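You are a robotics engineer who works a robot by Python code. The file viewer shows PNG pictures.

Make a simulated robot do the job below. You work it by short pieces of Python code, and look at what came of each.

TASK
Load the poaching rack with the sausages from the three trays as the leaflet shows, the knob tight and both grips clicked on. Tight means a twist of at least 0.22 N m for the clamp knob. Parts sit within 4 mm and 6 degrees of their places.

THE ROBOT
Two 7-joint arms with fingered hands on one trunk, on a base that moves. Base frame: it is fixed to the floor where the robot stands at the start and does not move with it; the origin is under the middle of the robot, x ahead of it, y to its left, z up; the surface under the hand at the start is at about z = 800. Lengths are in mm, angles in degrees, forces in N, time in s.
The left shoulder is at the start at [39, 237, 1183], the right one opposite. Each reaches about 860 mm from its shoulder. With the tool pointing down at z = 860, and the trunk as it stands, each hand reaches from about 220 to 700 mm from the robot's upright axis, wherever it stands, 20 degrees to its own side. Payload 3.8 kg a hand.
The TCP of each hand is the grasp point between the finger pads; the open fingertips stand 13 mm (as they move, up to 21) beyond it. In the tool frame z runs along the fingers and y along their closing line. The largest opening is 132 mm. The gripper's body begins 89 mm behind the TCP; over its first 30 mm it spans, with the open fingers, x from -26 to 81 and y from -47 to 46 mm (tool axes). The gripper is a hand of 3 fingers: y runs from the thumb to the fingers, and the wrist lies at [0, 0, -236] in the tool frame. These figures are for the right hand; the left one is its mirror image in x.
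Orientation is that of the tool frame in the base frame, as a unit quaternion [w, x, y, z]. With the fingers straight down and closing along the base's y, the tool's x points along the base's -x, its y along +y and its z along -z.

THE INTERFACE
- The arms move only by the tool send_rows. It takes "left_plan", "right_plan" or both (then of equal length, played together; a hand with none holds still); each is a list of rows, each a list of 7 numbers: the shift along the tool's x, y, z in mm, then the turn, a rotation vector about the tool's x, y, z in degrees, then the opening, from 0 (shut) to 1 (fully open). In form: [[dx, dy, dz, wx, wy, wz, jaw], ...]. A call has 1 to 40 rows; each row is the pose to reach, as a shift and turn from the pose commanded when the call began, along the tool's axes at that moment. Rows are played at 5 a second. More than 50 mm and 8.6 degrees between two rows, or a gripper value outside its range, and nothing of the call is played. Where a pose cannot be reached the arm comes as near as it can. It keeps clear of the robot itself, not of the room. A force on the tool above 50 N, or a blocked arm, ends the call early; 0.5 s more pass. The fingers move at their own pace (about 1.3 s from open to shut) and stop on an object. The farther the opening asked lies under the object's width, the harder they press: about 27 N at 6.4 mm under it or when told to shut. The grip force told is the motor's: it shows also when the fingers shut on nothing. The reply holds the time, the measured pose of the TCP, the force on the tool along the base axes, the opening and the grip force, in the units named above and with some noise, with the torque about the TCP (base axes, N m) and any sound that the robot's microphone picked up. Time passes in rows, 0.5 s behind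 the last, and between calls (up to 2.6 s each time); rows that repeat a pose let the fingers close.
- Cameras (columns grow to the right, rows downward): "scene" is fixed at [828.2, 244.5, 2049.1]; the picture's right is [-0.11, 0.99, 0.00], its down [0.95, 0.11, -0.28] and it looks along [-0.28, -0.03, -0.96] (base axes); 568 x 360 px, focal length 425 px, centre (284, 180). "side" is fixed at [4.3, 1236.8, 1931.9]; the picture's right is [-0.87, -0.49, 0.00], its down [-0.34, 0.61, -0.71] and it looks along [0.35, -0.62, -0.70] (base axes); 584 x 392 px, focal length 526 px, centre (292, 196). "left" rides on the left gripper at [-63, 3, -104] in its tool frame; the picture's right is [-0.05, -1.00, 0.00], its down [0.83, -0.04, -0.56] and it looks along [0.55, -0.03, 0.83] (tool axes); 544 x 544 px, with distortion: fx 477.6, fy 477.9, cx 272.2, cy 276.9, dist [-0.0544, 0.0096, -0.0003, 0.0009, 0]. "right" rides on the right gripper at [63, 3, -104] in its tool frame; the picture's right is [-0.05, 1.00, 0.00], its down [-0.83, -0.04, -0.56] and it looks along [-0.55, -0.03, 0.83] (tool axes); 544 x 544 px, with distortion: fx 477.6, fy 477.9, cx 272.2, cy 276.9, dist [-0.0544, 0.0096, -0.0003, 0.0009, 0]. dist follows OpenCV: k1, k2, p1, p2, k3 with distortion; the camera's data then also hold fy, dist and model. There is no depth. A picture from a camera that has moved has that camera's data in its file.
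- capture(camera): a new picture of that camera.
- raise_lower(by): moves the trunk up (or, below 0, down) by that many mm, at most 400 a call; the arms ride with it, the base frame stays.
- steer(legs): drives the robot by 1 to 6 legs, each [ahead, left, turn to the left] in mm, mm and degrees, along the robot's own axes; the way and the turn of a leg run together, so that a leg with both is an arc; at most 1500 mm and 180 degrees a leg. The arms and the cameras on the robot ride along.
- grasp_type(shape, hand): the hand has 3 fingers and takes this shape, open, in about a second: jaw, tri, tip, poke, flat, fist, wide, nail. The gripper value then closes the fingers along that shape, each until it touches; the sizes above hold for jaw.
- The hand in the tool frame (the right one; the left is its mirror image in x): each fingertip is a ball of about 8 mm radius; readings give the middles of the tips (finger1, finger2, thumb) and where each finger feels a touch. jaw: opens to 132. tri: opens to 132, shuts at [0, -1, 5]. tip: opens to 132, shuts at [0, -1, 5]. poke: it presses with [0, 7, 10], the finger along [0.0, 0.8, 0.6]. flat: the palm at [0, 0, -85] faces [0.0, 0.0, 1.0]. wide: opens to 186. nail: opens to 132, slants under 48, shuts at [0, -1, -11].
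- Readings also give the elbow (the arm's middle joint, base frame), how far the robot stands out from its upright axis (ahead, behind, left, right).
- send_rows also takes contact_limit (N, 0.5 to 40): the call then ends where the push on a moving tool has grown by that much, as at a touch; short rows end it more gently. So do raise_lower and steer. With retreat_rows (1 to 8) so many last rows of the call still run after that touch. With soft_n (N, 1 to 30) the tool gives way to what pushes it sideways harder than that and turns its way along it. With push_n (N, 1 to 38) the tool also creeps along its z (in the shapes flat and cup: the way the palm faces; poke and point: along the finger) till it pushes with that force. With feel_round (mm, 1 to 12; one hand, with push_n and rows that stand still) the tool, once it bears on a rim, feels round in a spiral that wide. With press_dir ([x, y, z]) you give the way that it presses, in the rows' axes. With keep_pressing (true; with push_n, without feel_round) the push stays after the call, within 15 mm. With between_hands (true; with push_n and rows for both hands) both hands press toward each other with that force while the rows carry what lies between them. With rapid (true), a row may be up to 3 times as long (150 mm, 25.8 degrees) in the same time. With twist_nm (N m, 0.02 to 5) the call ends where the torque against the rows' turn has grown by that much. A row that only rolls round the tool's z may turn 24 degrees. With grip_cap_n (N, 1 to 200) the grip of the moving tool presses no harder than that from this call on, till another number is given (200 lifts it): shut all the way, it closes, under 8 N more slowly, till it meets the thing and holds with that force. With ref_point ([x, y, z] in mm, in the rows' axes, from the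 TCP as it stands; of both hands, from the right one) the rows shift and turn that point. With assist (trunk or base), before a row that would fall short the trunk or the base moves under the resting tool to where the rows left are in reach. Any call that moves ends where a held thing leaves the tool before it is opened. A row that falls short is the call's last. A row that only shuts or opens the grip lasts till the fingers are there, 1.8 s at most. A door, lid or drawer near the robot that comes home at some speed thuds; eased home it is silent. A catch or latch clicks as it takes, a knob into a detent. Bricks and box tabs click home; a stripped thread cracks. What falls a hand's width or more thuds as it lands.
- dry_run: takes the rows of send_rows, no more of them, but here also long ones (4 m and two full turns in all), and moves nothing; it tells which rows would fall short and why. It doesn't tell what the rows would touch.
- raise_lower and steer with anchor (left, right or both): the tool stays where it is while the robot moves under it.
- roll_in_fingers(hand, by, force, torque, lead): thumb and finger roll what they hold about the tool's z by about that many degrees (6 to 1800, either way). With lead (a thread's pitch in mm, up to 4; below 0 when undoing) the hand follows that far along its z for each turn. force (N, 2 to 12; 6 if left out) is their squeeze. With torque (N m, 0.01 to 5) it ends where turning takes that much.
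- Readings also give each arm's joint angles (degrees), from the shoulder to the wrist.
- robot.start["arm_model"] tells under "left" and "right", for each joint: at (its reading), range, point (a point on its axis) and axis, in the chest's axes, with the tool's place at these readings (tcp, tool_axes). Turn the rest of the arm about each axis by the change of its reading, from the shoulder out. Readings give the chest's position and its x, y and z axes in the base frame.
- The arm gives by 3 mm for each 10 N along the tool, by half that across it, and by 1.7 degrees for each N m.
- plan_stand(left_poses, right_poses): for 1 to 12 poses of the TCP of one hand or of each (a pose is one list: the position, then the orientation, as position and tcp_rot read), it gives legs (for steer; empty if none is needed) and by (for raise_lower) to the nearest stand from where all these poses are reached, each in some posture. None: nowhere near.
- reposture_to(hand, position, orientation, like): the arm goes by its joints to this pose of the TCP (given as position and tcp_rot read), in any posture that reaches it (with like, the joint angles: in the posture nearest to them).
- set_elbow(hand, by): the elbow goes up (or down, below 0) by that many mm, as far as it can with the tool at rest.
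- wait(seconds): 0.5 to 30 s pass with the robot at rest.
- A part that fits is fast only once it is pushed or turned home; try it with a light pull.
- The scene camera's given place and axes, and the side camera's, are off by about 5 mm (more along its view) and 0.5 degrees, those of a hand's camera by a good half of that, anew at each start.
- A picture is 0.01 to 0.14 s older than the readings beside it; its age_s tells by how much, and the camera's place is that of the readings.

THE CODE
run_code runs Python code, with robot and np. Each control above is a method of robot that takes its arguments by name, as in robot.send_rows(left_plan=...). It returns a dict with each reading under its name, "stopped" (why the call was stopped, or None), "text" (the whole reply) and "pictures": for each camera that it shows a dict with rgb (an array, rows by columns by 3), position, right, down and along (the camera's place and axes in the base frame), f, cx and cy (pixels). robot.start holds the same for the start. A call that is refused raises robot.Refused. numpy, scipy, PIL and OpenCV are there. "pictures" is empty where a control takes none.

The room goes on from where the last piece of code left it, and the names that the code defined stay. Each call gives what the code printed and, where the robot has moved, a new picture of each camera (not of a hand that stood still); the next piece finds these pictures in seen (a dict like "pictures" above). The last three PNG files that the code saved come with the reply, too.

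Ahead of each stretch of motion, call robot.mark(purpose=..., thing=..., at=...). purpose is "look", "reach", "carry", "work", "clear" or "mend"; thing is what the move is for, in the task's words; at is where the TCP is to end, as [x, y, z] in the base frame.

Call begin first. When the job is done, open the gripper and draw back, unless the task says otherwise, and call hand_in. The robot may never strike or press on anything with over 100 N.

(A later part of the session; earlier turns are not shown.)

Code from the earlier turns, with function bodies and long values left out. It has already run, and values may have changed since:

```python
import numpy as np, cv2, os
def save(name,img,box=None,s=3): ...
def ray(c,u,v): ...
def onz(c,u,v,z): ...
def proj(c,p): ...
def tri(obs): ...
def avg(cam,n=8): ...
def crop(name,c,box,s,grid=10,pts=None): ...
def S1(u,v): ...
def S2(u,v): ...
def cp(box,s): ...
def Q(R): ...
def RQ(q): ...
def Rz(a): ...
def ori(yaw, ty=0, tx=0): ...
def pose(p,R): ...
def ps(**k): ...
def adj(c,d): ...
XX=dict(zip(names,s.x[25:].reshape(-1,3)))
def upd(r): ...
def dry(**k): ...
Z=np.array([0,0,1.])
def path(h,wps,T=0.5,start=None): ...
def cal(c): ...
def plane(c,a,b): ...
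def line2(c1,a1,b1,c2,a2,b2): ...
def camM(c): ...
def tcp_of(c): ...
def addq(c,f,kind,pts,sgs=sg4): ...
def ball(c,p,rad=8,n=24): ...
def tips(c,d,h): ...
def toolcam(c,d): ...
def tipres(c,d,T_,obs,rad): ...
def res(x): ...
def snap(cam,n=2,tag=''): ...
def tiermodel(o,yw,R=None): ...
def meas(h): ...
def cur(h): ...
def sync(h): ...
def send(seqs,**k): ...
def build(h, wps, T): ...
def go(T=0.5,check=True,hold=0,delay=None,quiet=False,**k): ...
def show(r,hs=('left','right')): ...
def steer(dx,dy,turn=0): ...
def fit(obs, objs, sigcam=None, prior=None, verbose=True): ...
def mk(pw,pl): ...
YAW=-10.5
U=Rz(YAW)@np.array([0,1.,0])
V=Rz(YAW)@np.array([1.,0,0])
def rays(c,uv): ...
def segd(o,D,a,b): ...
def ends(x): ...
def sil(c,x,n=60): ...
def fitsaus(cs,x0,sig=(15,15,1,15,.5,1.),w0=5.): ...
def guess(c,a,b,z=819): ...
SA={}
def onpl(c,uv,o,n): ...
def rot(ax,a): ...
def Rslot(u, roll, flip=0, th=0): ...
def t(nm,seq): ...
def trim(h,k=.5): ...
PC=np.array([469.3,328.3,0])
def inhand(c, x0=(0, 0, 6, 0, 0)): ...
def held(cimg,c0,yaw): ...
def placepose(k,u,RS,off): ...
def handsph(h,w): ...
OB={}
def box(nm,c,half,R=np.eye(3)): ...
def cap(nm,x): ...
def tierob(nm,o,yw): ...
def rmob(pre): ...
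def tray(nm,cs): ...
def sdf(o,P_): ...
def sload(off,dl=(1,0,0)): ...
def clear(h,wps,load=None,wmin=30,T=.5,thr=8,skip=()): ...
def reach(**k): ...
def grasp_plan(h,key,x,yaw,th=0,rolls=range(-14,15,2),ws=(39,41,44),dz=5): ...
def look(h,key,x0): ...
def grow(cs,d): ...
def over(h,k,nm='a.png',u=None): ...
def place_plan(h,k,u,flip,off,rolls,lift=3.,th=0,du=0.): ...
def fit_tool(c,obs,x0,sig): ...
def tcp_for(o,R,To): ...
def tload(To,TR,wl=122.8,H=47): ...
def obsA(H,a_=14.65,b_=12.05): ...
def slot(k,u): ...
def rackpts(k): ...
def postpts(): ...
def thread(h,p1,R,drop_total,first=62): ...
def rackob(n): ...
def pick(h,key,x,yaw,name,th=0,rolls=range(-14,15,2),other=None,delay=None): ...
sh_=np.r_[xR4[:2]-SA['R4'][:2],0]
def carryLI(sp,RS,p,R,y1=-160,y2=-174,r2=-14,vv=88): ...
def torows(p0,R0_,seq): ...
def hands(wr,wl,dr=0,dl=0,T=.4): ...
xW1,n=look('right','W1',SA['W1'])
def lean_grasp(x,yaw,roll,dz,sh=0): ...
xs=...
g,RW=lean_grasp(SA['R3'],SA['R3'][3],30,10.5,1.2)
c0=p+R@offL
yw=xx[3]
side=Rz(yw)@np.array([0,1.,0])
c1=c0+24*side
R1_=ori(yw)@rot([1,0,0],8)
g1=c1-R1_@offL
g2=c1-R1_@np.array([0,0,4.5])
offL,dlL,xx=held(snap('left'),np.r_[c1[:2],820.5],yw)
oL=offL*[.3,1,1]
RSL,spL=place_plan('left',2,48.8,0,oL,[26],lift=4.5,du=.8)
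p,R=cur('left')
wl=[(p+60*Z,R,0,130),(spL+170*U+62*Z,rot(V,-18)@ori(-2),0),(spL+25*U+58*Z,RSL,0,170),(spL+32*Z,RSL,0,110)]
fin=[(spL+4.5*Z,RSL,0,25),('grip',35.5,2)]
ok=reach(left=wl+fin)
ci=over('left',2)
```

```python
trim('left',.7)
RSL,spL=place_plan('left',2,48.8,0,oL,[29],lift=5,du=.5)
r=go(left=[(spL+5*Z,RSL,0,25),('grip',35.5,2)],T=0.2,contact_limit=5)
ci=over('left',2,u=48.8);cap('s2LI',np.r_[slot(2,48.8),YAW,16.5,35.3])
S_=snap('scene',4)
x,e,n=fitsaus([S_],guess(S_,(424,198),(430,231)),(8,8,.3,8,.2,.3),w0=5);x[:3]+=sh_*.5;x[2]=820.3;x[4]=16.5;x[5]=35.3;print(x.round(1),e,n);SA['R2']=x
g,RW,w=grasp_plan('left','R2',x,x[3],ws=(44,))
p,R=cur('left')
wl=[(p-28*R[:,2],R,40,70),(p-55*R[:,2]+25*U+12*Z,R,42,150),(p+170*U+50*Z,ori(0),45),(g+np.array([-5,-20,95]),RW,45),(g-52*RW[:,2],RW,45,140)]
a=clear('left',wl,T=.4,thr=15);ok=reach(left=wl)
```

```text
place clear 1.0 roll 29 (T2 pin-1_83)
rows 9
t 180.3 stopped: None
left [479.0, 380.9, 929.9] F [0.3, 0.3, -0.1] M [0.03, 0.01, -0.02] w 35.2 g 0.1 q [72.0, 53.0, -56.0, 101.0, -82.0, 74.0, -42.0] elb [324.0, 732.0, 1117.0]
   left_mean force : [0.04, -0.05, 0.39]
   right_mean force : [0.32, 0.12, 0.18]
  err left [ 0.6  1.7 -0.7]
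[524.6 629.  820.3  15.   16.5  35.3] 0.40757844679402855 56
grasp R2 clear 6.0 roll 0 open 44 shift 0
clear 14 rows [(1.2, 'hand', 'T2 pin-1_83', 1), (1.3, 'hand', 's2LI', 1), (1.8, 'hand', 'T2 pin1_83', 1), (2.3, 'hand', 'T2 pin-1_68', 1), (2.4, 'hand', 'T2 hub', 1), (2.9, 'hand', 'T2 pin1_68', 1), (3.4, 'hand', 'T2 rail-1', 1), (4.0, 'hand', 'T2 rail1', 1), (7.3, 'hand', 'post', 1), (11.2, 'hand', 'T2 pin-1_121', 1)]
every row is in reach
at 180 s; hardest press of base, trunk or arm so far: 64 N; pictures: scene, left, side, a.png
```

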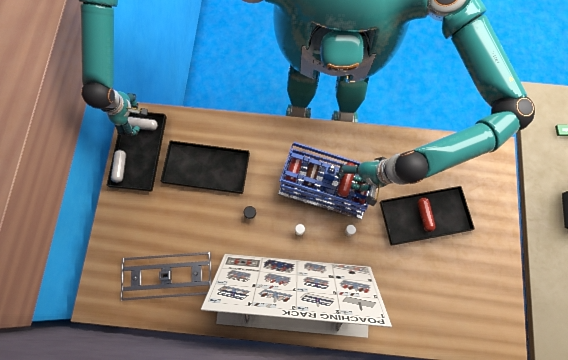

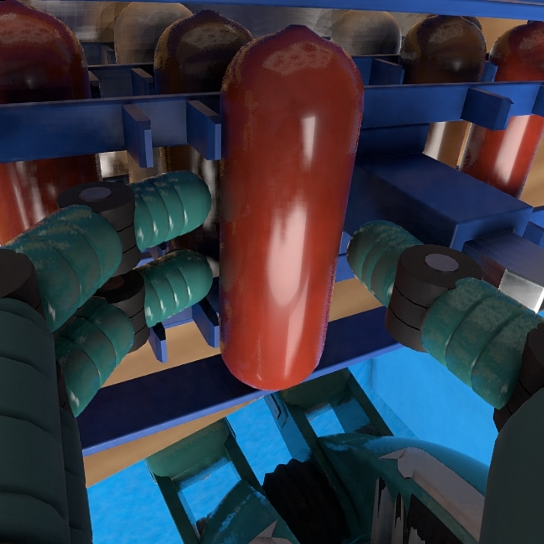

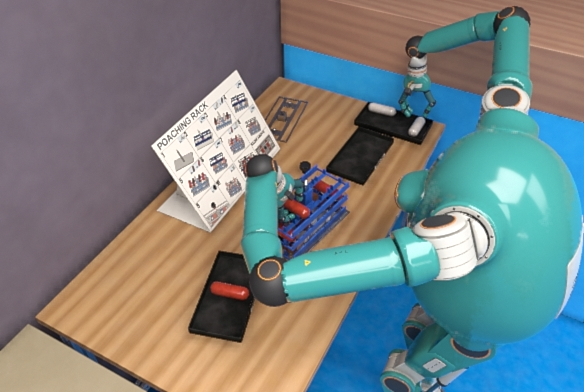

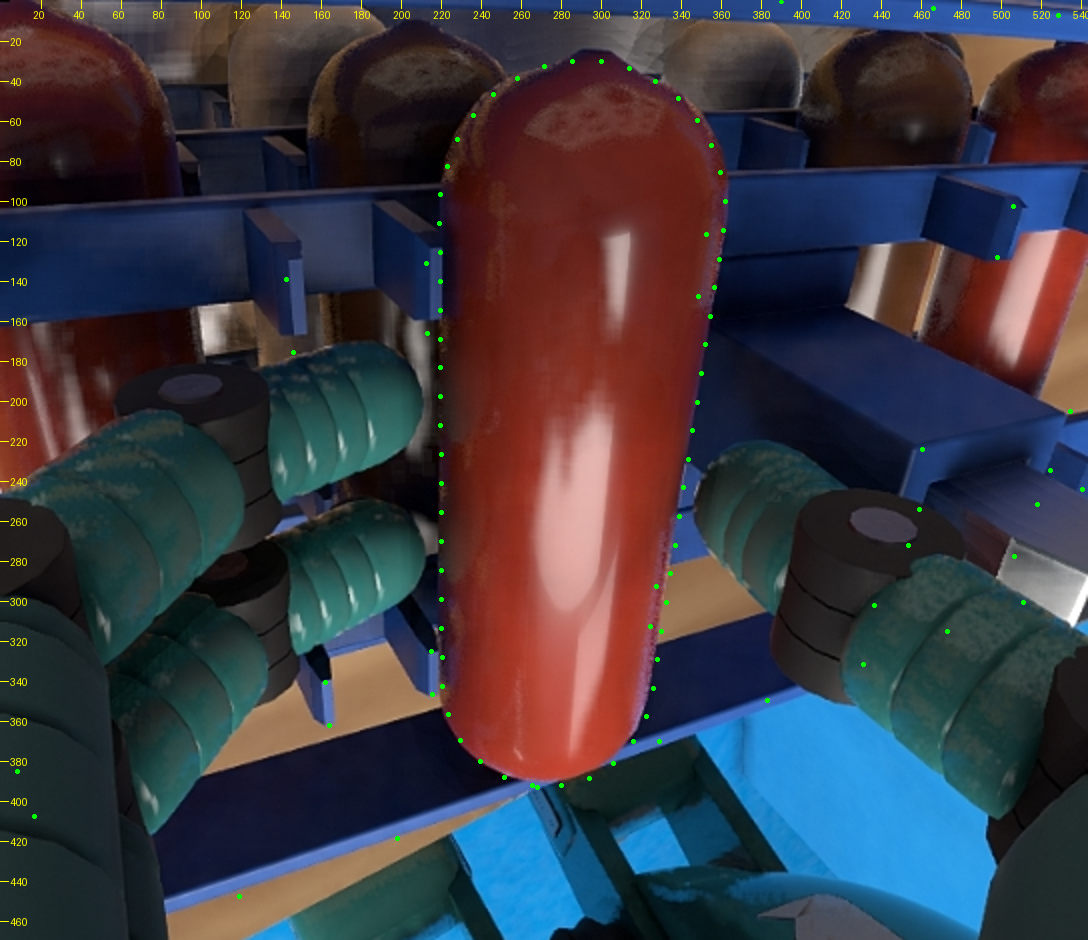

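```python
import inspect
robot.mark(purpose='reach',thing='red sausage',at=g.tolist()); r=go(left=wl,T=.4); xR2,n=look('left','R2',SA['R2'])
```

```text
rows 14
t 183.5 stopped: None
left [522.9, 629.2, 877.6] F [0.0, 0.2, 0.6] M [0.01, 0.04, 0.0] w 43.5 g 0.1 q [72.0, 69.0, -64.0, 93.0, -94.0, 82.0, -35.0] elb [277.0, 795.0, 1152.0]
  err left [-1.7  0.2  0.3]
R2 seen [525.9 629.3 819.9  15.3  16.3  35.3] 0.26 57 shift [1.3 0.3]
at 183 s; hardest press of base, trunk or arm so far: 64 N; pictures: scene, left, side, look.png
```

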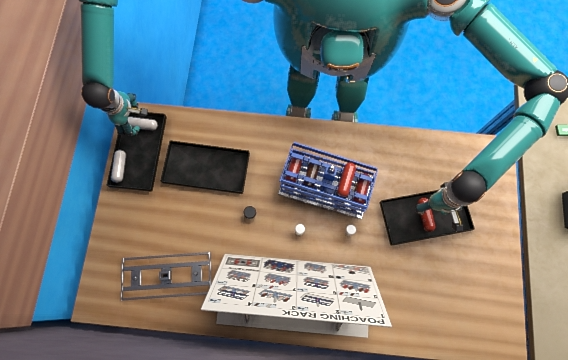

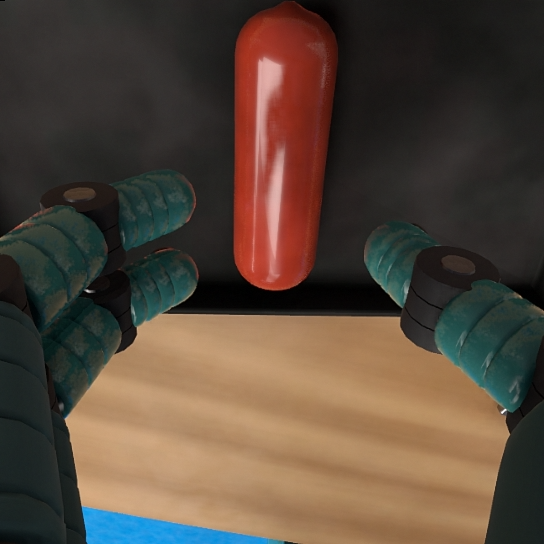

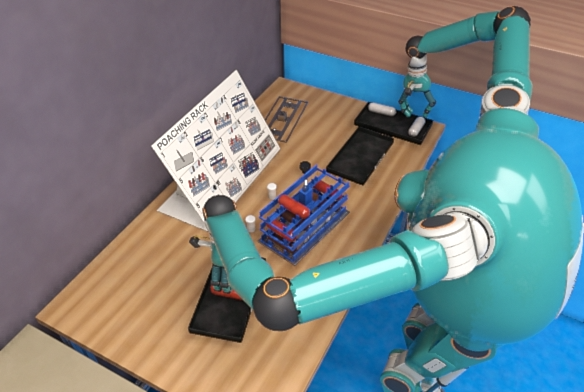

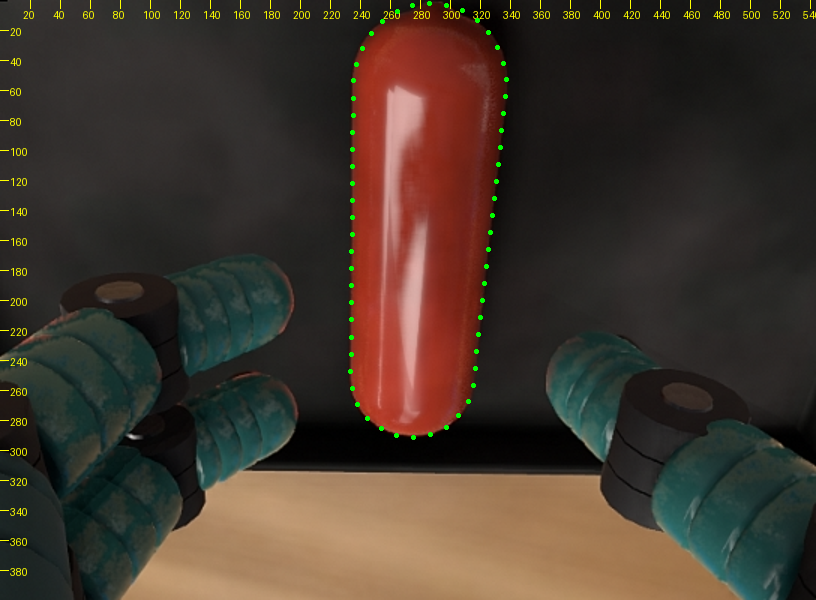

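```python
off,dl=pick('left','R2',xR2,xR2[3],'red sausage')
RS,sp=place_plan('left',2,-48.8,0,off,range(-40,-20,2),du=-.8)
print(sp, cur('left')[0])
```

```text
grasp R2 clear 5.0 roll 0 open 42 shift 0
rows 9
t 186.4 stopped: None
left [525.3, 629.8, 824.1] F [-0.5, 0.1, -0.2] M [-0.02, -0.05, 0.0] w 28.4 g 11.6 q [68.0, 66.0, -66.0, 90.0, -98.0, 78.0, -36.0] elb [282.0, 787.0, 1129.0]
   left_mean force : [-0.28, 0.27, 0.04]
   left_touch : [[-11.1, 15.9, 4.2], [11.1, 16.0, 4.6], [0.2, -17.6, 4.5]]
   right_mean force : [0.22, -0.2, -0.24]
  err left [-0.6  0.5 -1. ]
held [525.5 627.9 821.3  15.4  16.5  35.3] 0.22 54 tool [-0.3 -1.   4.2] [ 1.    -0.002  0.   ]
place clear 5.0 roll -40 (T2 hub)
[459.56968301 277.68102334 927.63723445] [525.85771877 629.27636272 825.09572157]
at 186 s; hardest press of base, trunk or arm so far: 64 N; pictures: scene, left, side
```

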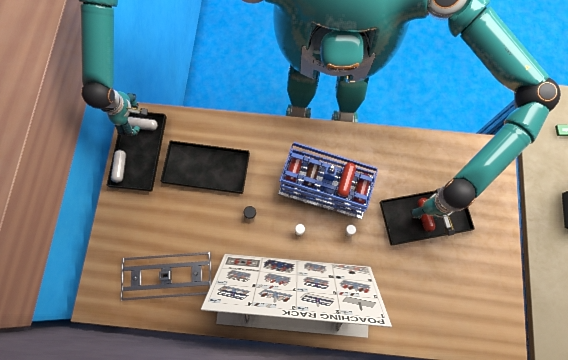

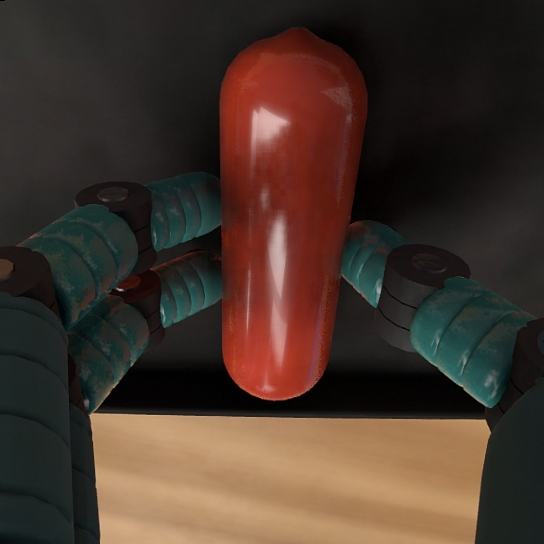

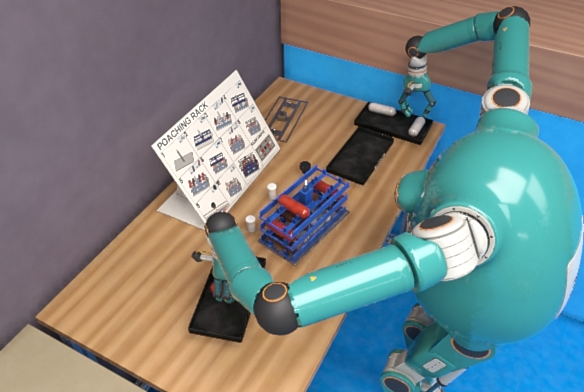

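```python
for ro in range(-40,-20,3):
    RS=Rslot(-48.8,ro,0,0);sp=placepose(2,-48.8-.8,RS,off);S_=handsph('left',36);P_=sp+3*Z+S_[:,:3]@RS.T
    ds={n:(sdf(o,P_)-S_[:,3]).min() for n,o in OB.items()};print(ro,sorted([(round(v,1),k) for k,v in ds.items()])[:3])
print(OB['post'])
```

```text
-40 [(np.float64(5.0), 'T2 hub'), (np.float64(11.9), 'post'), (np.float64(12.9), 'T2 pin-1_-83')]
-37 [(np.float64(4.2), 'T2 hub'), (np.float64(11.1), 'post'), (np.float64(12.9), 'T2 pin-1_-83')]
-34 [(np.float64(3.4), 'T2 hub'), (np.float64(10.3), 'post'), (np.float64(12.3), 'T2 pin-1_-29')]
-31 [(np.float64(2.3), 'T2 hub'), (np.float64(8.9), 'post'), (np.float64(11.3), 'T2 pin-1_-29')]
-28 [(np.float64(1.0), 'T2 hub'), (np.float64(7.2), 'post'), (np.float64(10.3), 'T2 pin-1_-29')]
-25 [(np.float64(-0.5), 'T2 hub'), (np.float64(5.0), 'post'), (np.float64(9.4), 'T2 pin-1_-29')]
-22 [(np.float64(-2.2), 'T2 hub'), (np.float64(2.0), 'post'), (np.float64(8.4), 'T2 pin-1_-29')]
('b', array([469.3, 328.3, 897. ]), array([ 4.8,  9. , 95. ]), array([[ 0.98325491,  0.18223553,  0.        ],
       [-0.18223553,  0.98325491, -0.        ],
       [-0.        ,  0.        ,  1.        ]]))
at 186 s; hardest press of base, trunk or arm so far: 64 N; pictures: none, as the robot has not moved
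```

```python
RS=Rslot(-48.8,-34,0,0);sp=placepose(2,-48.8-.8,RS,off)
p0,R0=cur('left');offL,dlL,RSL,spL=off,dl,RS,sp
wl=[(p0+40*Z,R0,0,120),(np.array([500,520,985.]),Rslot(0,0,0,0)@np.eye(3),0),(PC[0]*np.array([1,0,0])+np.array([0,PC[1],0])+35*U+1030*Z,Rslot(0,-20,0,0),0),(sp-5*U+95*Z,RS,0),(sp+32*Z,RS,0,130)]
m=clear('left',wl,sload(off,dl),T=.4,thr=25,skip=('table','rtray'))
d=dry(left=build('left',wl,.4));print(d['text'][:300])
```

```text
clear 16 rows [(12.3, 'hand', 'post', 11), (13.0, 'load', 'post', 12), (14.1, 'hand', 'T2 hub', 16), (18.7, 'load', 'T2 hub', 16), (20.0, 'load', 'T2 pin-1_-68', 16), (20.1, 'load', 'T2 pin1_-68', 16), (20.3, 'load', 'T2 wall-1', 16), (20.3, 'load', 'T2 wall1', 16), (20.7, 'load', 'T2 pin-1_-29', 16), (20.8, 'load', 'T2 pin1_-29', 16)]
every row is in reach
left fingertips at the last pose, as now bent (base frame): [[476.0, 297.0, 967.0], [452.0, 301.0, 967.0], [457.0, 262.0, 943.0]]
at 186 s; hardest press of base, trunk or arm so far: 64 N; pictures: scene, side
```

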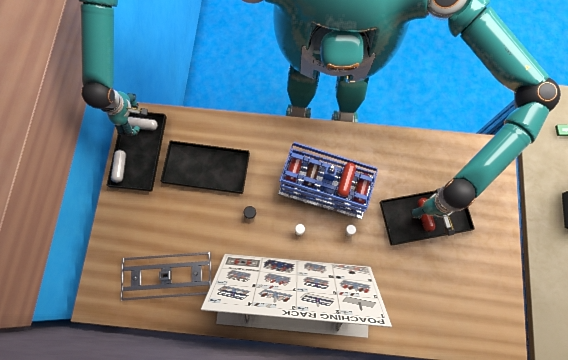

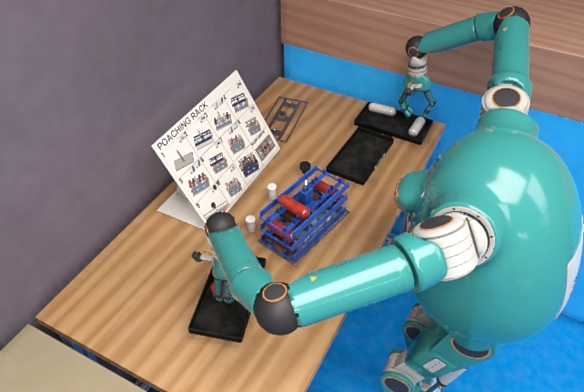

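```python
wl[2]=(wl[2][0]+6*Z,wl[2][1],0);wl[3]=(wl[3][0]+6*Z,wl[3][1],0)
robot.mark(purpose='carry',thing='red sausage',at=sp.tolist()); r=go(left=wl,T=.4); ci=over('left',2,u=-48.8)
```

```text
rows 17
t 190.2 stopped: None
left [461.2, 279.3, 959.7] F [0.0, 0.1, -0.8] M [0.03, -0.01, -0.02] w 27.8 g 12.0 q [120.0, 7.0, -100.0, 69.0, -76.0, 100.0, -20.0] elb [360.0, 418.0, 1259.0]
   left_touch : [[-12.4, 14.6, 4.6], [11.3, 15.1, 4.7], [-0.1, -16.8, 4.6]]
  err left [ 1.6  1.2 -0.1]
at 190 s; hardest press of base, trunk or arm so far: 64 N; pictures: scene, left, side, a.png
```

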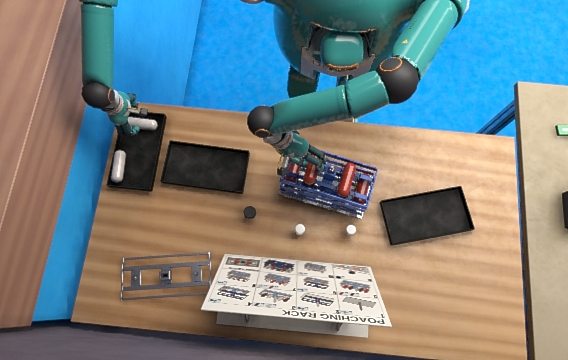

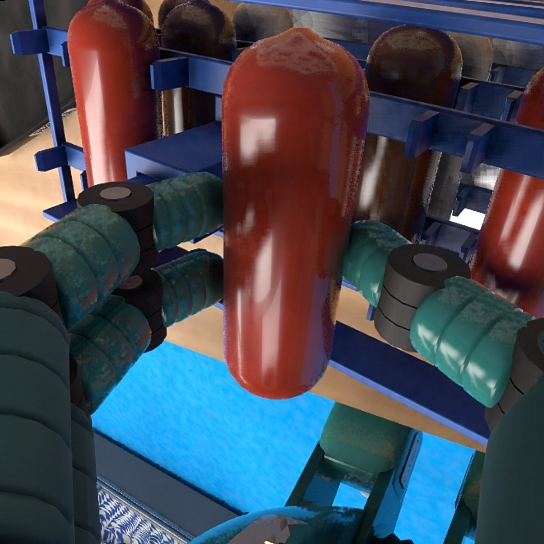

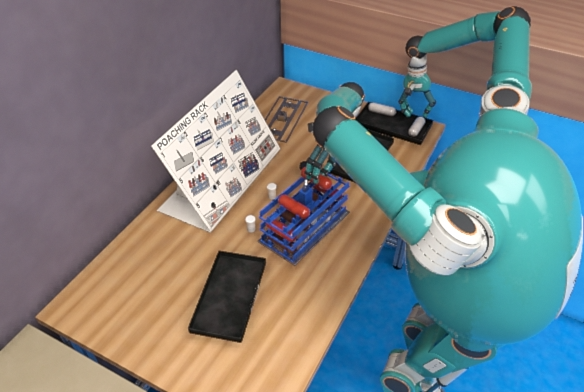

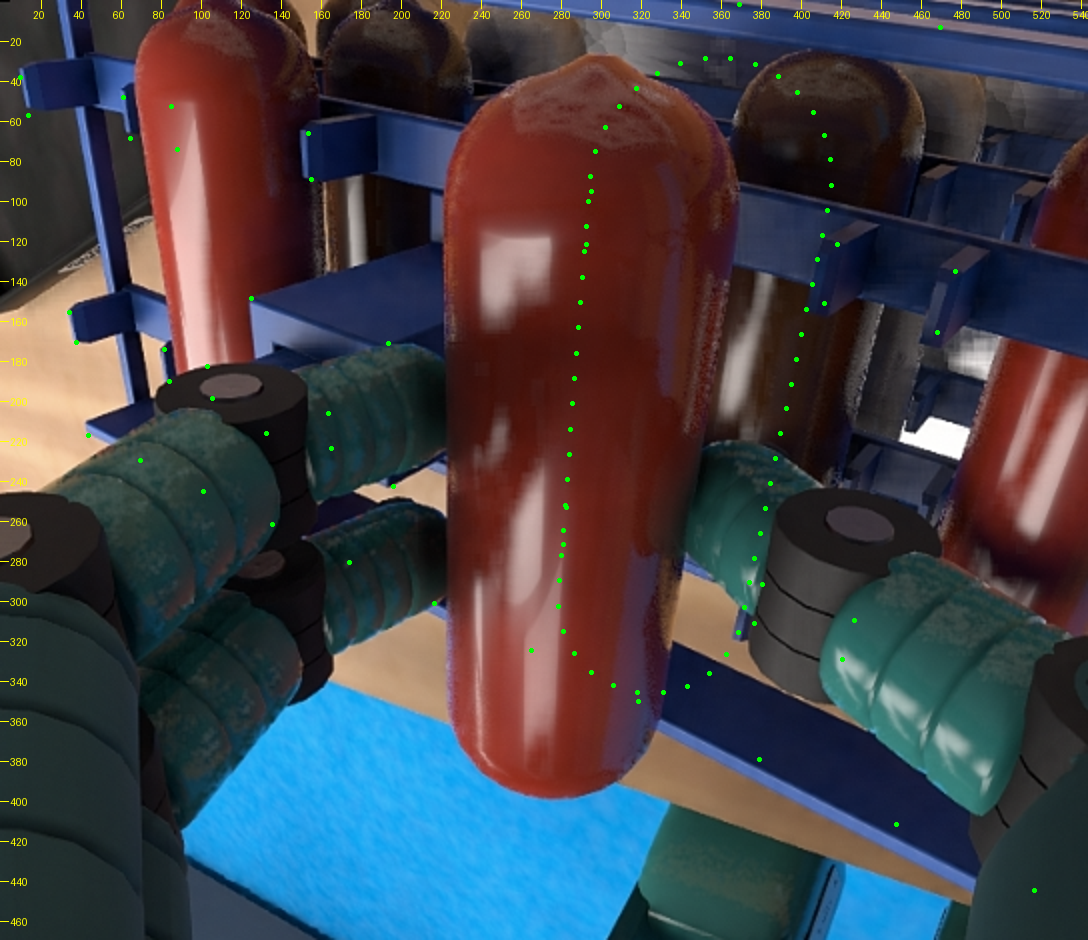

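```python
trim('left',.5)
r=go(left=[(sp+3*Z,RS,0,25),('grip',35.5,2)],T=.2,contact_limit=5); ci=over('left',2,u=-48.8)
```

```text
rows 9
t 192.8 stopped: None
left [459.7, 279.1, 929.8] F [0.4, 0.2, -0.2] M [-0.03, 0.02, 0.0] w 34.0 g 0.1 q [117.0, 6.0, -102.0, 69.0, -78.0, 97.0, -18.0] elb [360.0, 414.0, 1238.0]
   left_mean force : [0.09, 0.2, 0.1]
   right_mean force : [0.53, 0.07, -0.09]
  err left [ 0.1  1.  -1. ]
at 193 s; hardest press of base, trunk or arm so far: 64 N; pictures: scene, left, side, a.png
```

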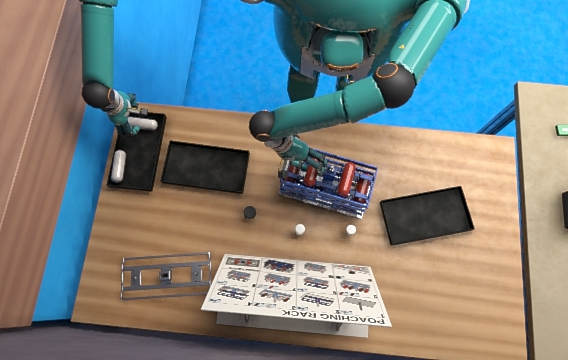

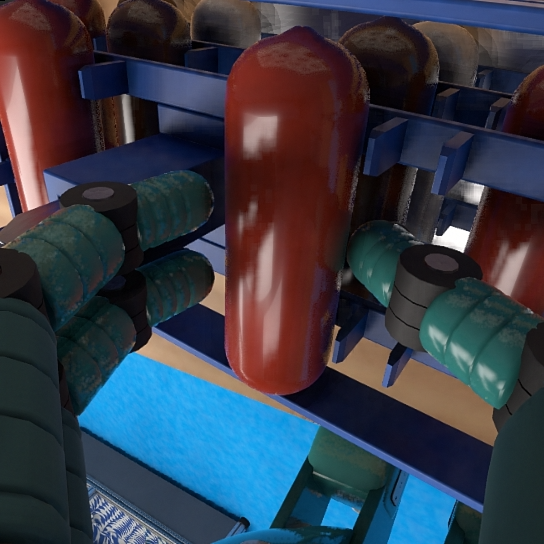

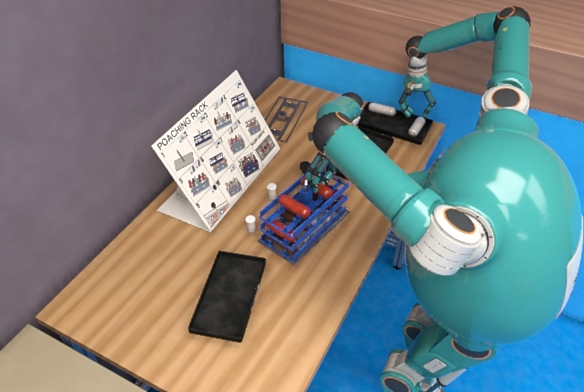

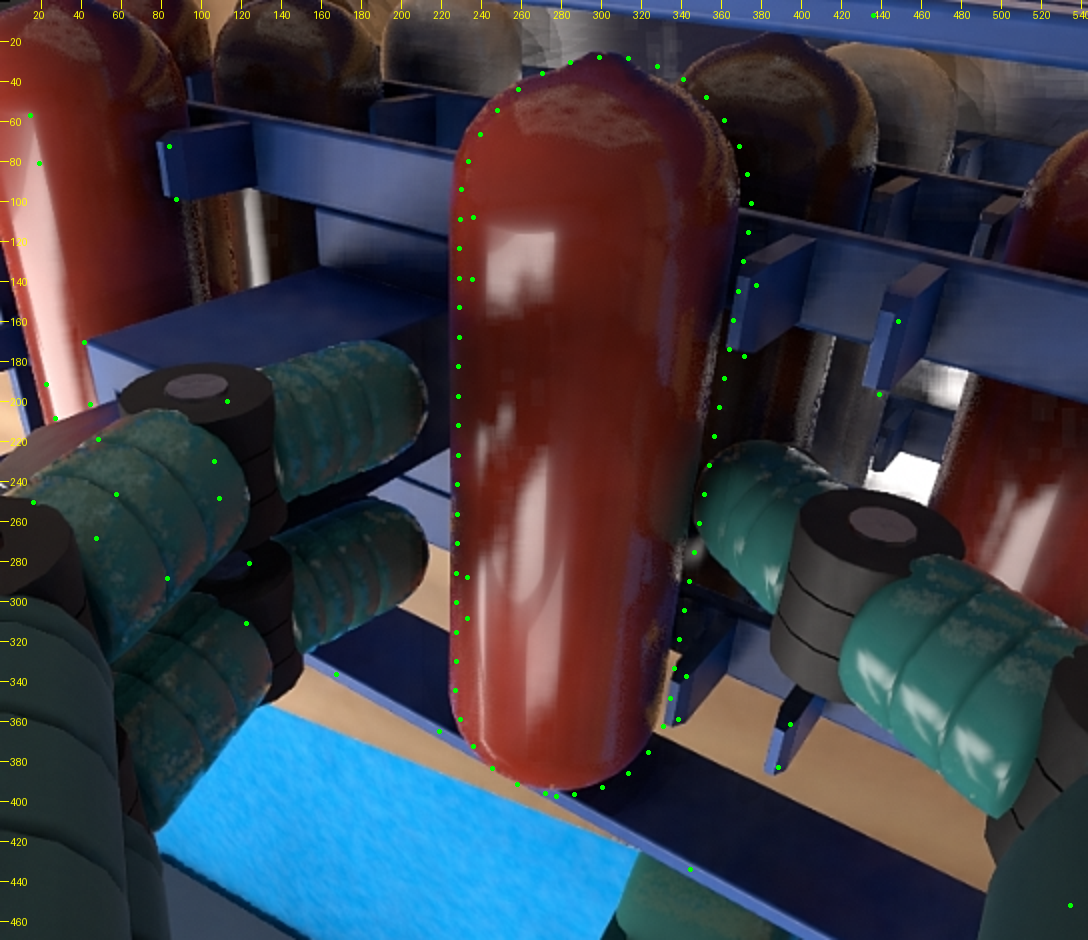

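```python
cap('s2RI',np.r_[slot(2,-48.8),YAW,16.5,35.3])
p0,R0=cur('left');PCv=np.array([PC[0],PC[1],0.])
wl=[(p0-28*R0[:,2],R0,40,70),(p0-60*R0[:,2]+30*Z,R0,42,150),(PCv+20*U+1045*Z,Rslot(0,-18,0,0),45),(np.array([480,610,1010.]),ori(0),45)]
m=clear('left',wl,None,T=.4,thr=20,skip=('table',))
d=dry(left=build('left',wl,.4));print(d['text'][:300])
```

```text
clear 15 rows [(0.1, 'hand', 's2RI', 1), (3.6, 'hand', 'T2 hub', 1), (10.5, 'hand', 'post', 1), (12.9, 'hand', 'T2 pin-1_-83', 1), (13.5, 'hand', 'T2 pin-1_-29', 1), (13.6, 'hand', 'T2 pin1_-83', 1), (13.7, 'hand', 'T2 pin-1_-68', 1), (13.8, 'hand', 'T2 pin1_-29', 1), (13.8, 'hand', 'T2 rail-1', 1), (14.4, 'hand', 'T2 pin1_-68', 1)]
every row is in reach
left fingertips at the last pose, as now bent (base frame): [[491.0, 635.0, 1004.0], [467.0, 636.0, 1004.0], [479.0, 583.0, 1006.0]]
at 193 s; hardest press of base, trunk or arm so far: 64 N; pictures: scene, side
```

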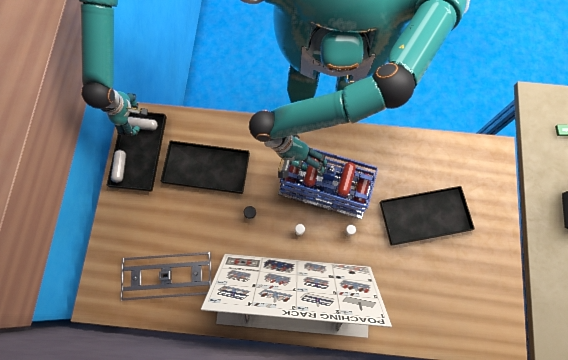

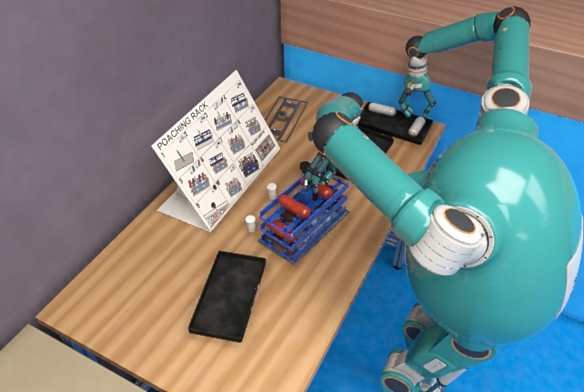

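```python
xW1,n=look('right','W1',xW1)
off,dl=pick('right','W1',xW1,xW1[3]-180,'white sausage',other={'left':wl},delay={'right':5})
```

```text
W1 seen [ 342.2 -261.6  819.1   89.3   16.5   35.3] 0.21 49 shift [0.  0.1]
grasp W1 clear 3.1 roll 8 open 38 shift 0
rows 15
t 196.3 stopped: None
left [480.6, 611.6, 1011.3] F [0.9, 0.7, 0.2] M [-0.01, -0.01, -0.03] w 43.3 g 0.1 q [108.0, 81.0, -94.0, 106.0, -74.0, 81.0, -46.0] elb [246.0, 795.0, 1287.0]
right [342.0, -261.9, 825.4] F [-0.3, 0.6, -0.5] M [-0.01, 0.01, 0.01] w 29.7 g 11.6 q [90.0, 100.0, -120.0, 92.0, 108.0, -56.0, 1.0] elb [146.0, -231.0, 1247.0]
   right_touch : [[11.1, 16.1, 6.0], [-12.9, 16.9, 5.8], [-0.1, -17.0, 2.3]]
  err left [0.6 1.6 1.3]
  err right [-0.9 -0.3  0.8]
held [ 340.5 -262.6  820.1   90.    16.5   35.3] 0.28 44 tool [-0.4 -0.4  4.5] [ 1.    -0.012 -0.003]
at 196 s; hardest press of base, trunk or arm so far: 64 N; pictures: scene, right, left, side, look.png
```

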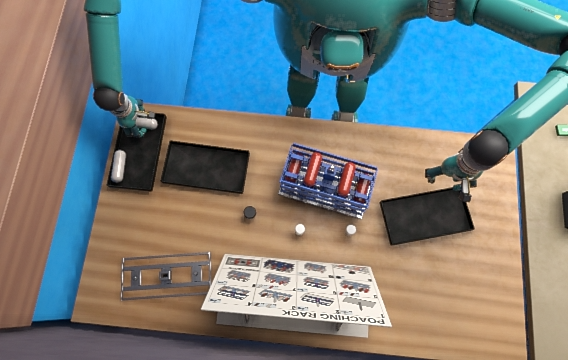

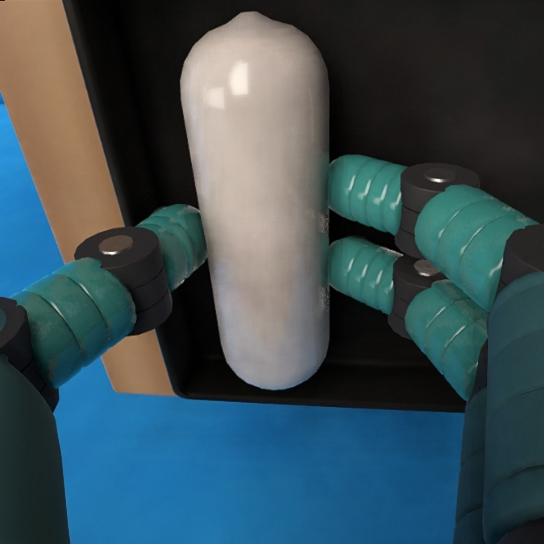

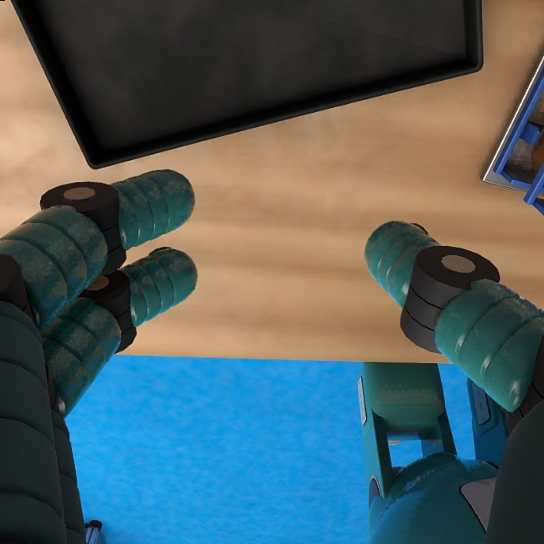

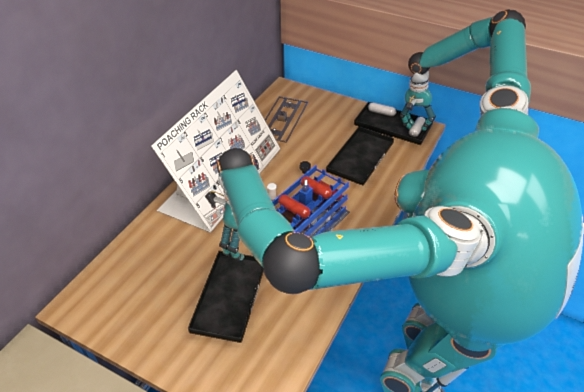

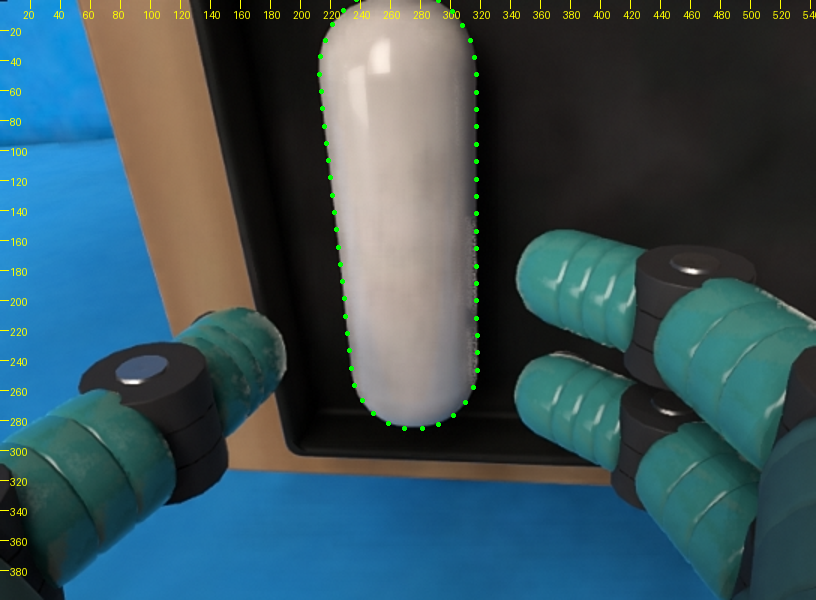

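```python
p0,R0=cur('right');PL={}
for flip in(0,-180):
    RS,sp=place_plan('right',2,102.6,flip,off,range(0,22,2))
    y1,y2=((-60,-25) if flip==0 else (-125,-170))
    wr=[(p0+45*Z,R0,0,120),(np.array([380,-80,960.]),ori(y1),0),(PCv-60*U-20*V+1035*Z,ori(y2),0),(PCv+50*U-10*V+1035*Z,Rslot(0,3,flip+(0 if flip==0 else 6),0),0),(sp+70*Z,RS,0),(sp+32*Z,RS,0,130)]
    m=clear('right',wr,sload(off,dl),T=.4,thr=25,skip=('table','wtray'))
    d=dry(right=build('right',wr,.4));print(flip,d['text'][:400]);PL[flip]=(RS,sp,wr)
    hands(wr,[(*cur('left'),45)])
```

```text
place clear 3.0 roll 8 (T2 pin-1_121)
clear 23 rows [(20.1, 'load', 'T2 pin1_121', 23), (20.2, 'load', 'T2 wall1', 23), (20.3, 'load', 'T2 pin-1_83', 23), (20.4, 'load', 'T2 pin1_83', 23), (20.5, 'load', 'T2 wall-1', 23), (20.6, 'load', 'T2 pin-1_121', 23), (21.6, 'hand', 's2LI', 23), (21.9, 'load', 'post', 18), (22.0, 'hand', 'T2 pin-1_121', 23), (22.3, 'hand', 'T2 pin1_121', 23)]
0 every row is in reach
right fingertips at the last pose, as now bent (base frame): [[481.0, 454.0, 953.0], [504.0, 449.0, 953.0], [484.0, 408.0, 960.0]]
hands apart 56
place clear 4.7 roll 16 (s2LI)
clear 23 rows [(20.2, 'load', 'T2 pin-1_83', 23), (20.2, 'load', 'T2 pin1_121', 23), (20.3, 'load', 'T2 wall-1', 23), (20.3, 'load', 'T2 wall1', 23), (20.5, 'load', 'T2 pin-1_121', 23), (20.5, 'load', 'T2 pin1_83', 23), (21.6, 'load', 'post', 18), (24.0, 'hand', 's2LI', 23)]
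-180 every row is in reach
right fingertips at the last pose, as now bent (base frame): [[497.0, 406.0, 962.0], [474.0, 410.0, 962.0], [493.0, 451.0, 951.0]]
hands apart 31
at 196 s; hardest press of base, trunk or arm so far: 64 N; pictures: scene, side
```

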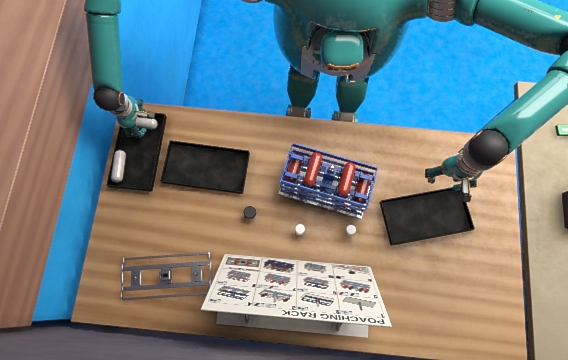

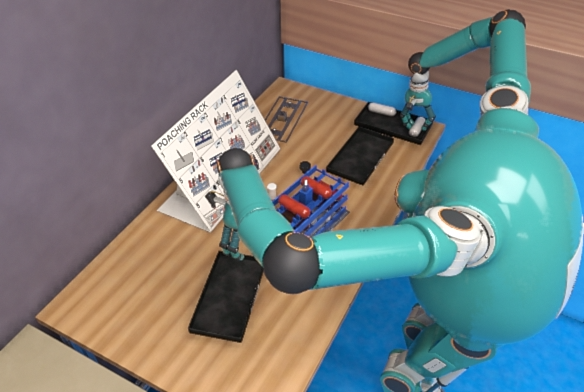

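```python
RS,sp,wr=PL[0]
robot.mark(purpose='carry',thing='white sausage',at=sp.tolist()); r=go(right=wr,T=.4); ci=over('right',2,u=102.6)
```

```text
rows 23
t 201.3 stopped: None
right [487.3, 431.4, 962.5] F [0.5, 1.1, -0.6] M [0.03, -0.02, 0.0] w 29.0 g 12.0 q [117.0, 7.0, -93.0, 56.0, 111.0, -86.0, -10.0] elb [362.0, 199.0, 1247.0]
   right_touch : [[11.0, 16.0, 5.7], [-11.5, 17.1, 5.8], [0.7, -14.7, 3.4]]
  err right [-0.5  1.1  2.3]
at 201 s; hardest press of base, trunk or arm so far: 64 N; pictures: scene, right, side, a.png
```

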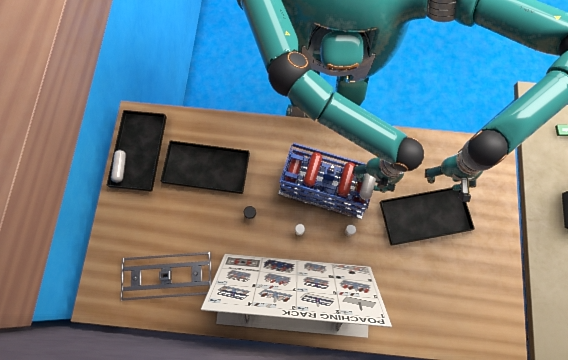

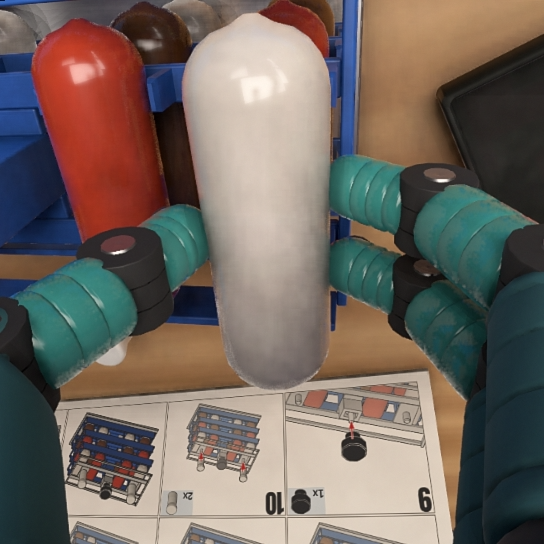

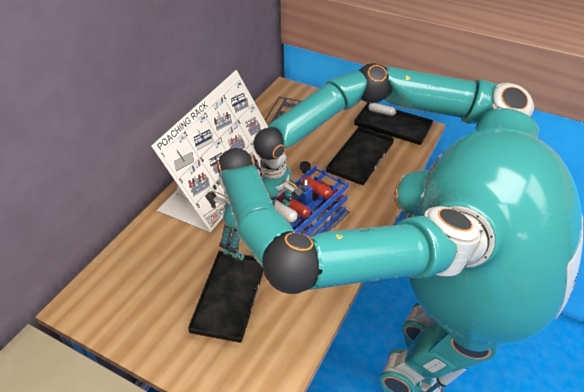

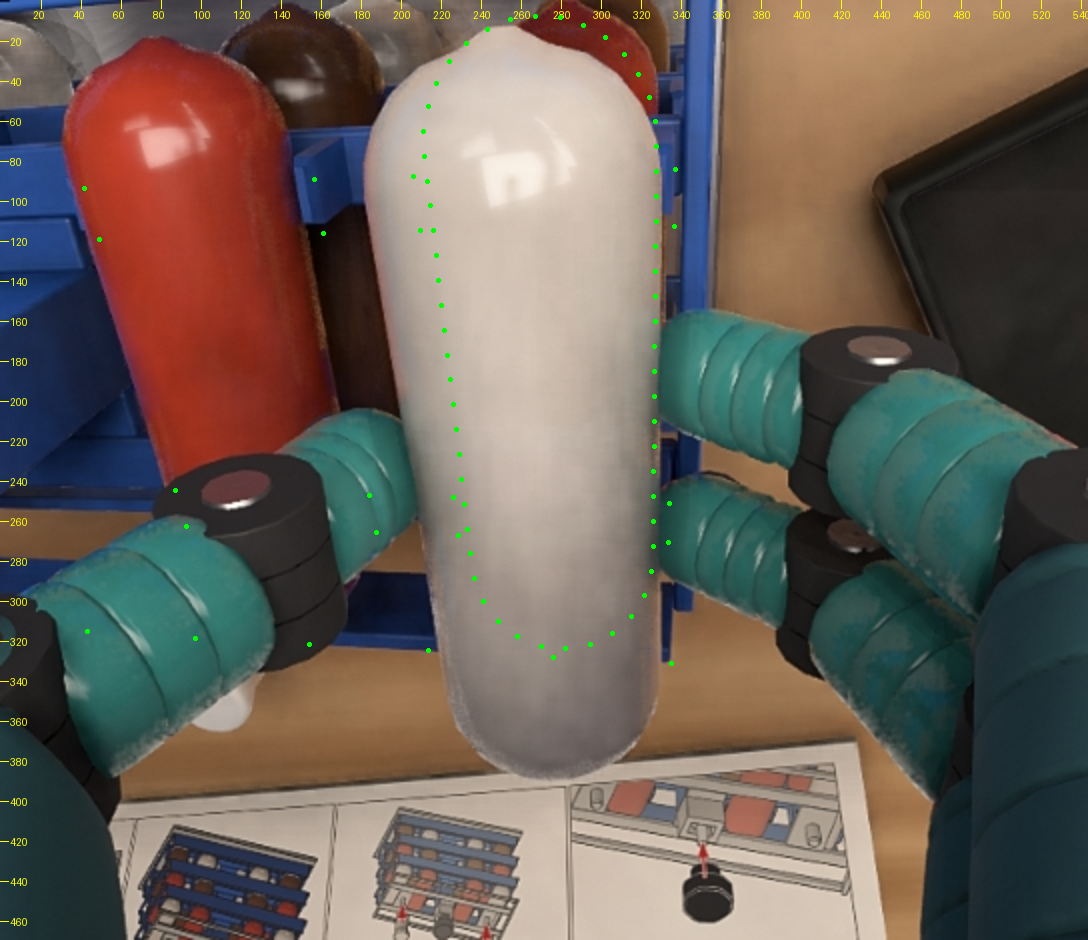

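```python
trim('right',.5)
r=go(right=[(sp+3*Z,RS,0,25),('grip',35.5,2)],T=.2,contact_limit=5); ci=over('right',2,u=102.6)
```

```text
rows 10
t 203.9 stopped: None
right [488.7, 429.1, 930.3] F [0.5, -0.1, -0.3] M [0.04, 0.02, 0.01] w 34.1 g 0.1 q [114.0, 6.0, -95.0, 56.0, 110.0, -83.0, -11.0] elb [362.0, 198.0, 1229.0]
   left_mean force : [0.07, 0.67, 0.1]
   right_mean force : [0.23, 0.07, 0.04]
  err right [ 0.9 -1.2 -0.9]
at 204 s; hardest press of base, trunk or arm so far: 64 N; pictures: scene, right, side, a.png
```

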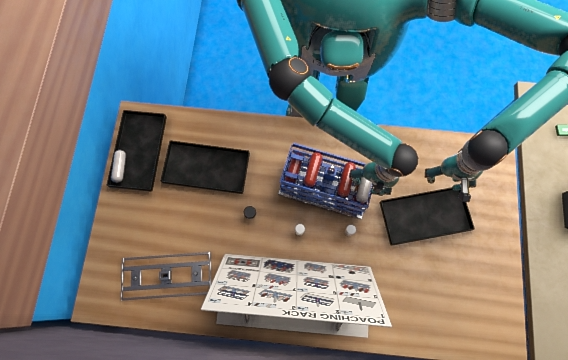

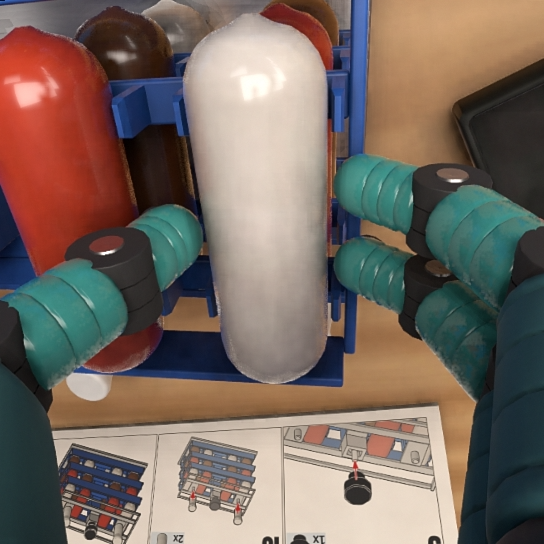

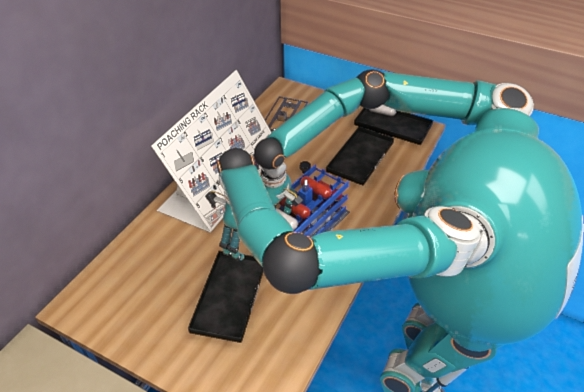

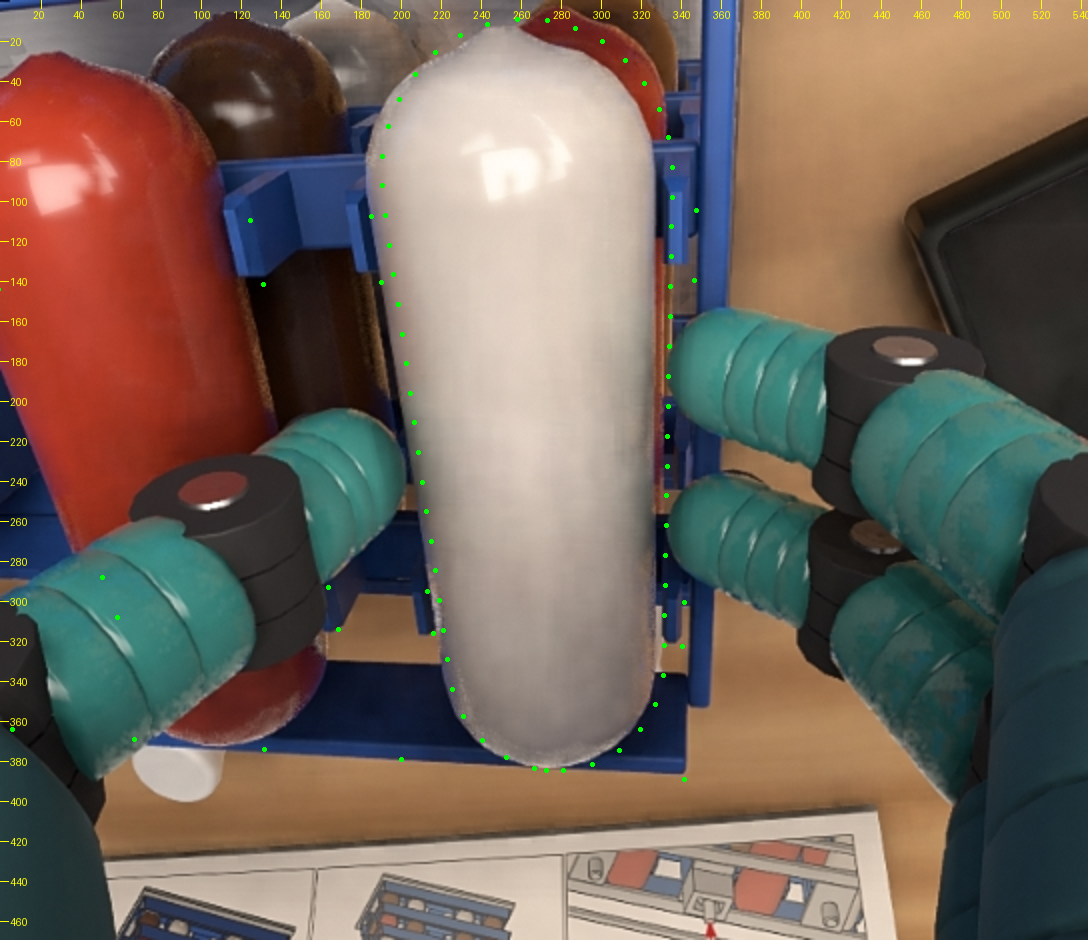

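```python
cap('s2LO',np.r_[slot(2,102.6),YAW,16.5,35.3])
for k in OB:
    if k.startswith('wtray') or k=='W3' or k=='counter': print(k,[np.round(a,2) if not isinstance(a,str) else a for a in OB[k]])
print(SA['W3'],XX.get('W3'))
```

```text
counter ['b', array([ 300., -692., 1030.]), array([900., 300., 107.]), array([[1., 0., 0.],
       [0., 1., 0.],
       [0., 0., 1.]])]
wtray0 ['b', array([ 301.5 , -260.82,  810.  ]), array([70.57,  1.5 , 10.  ]), array([[-0.02, -1.  ,  0.  ],
       [ 1.  , -0.02,  0.  ],
       [ 0.  ,  0.  ,  1.  ]])]
wtray1 ['b', array([ 424.58, -190.41,  810.  ]), array([126.19,   1.5 ,  10.  ]), array([[ 1.  , -0.01,  0.  ],
       [ 0.01,  1.  ,  0.  ],
       [ 0.  ,  0.  ,  1.  ]])]
wtray2 ['b', array([ 550.07, -256.96,  810.  ]), array([69.4,  1.5, 10. ]), array([[ 0.01,  1.  ,  0.  ],
       [-1.  ,  0.01, -0.  ],
       [-0.  ,  0.  ,  1.  ]])]
wtray3 ['b', array([ 427.  , -327.36,  810.  ]), array([125.41,   1.5 ,  10.  ]), array([[-1.  ,  0.02,  0.  ],
       [-0.02, -1.  , -0.  ],
       [-0.  ,  0.  ,  1.  ]])]
W3 ['c', array([ 453.29, -304.92,  820.  ]), array([ 523.58, -298.38,  820.  ]), np.float64(16.48)]
[ 488.43474859 -301.65324986  820.            5.31423007   16.47880262   35.3       ] None
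at 204 s; hardest press of base, trunk or arm so far: 64 N; pictures: none, as the robot has not moved
```

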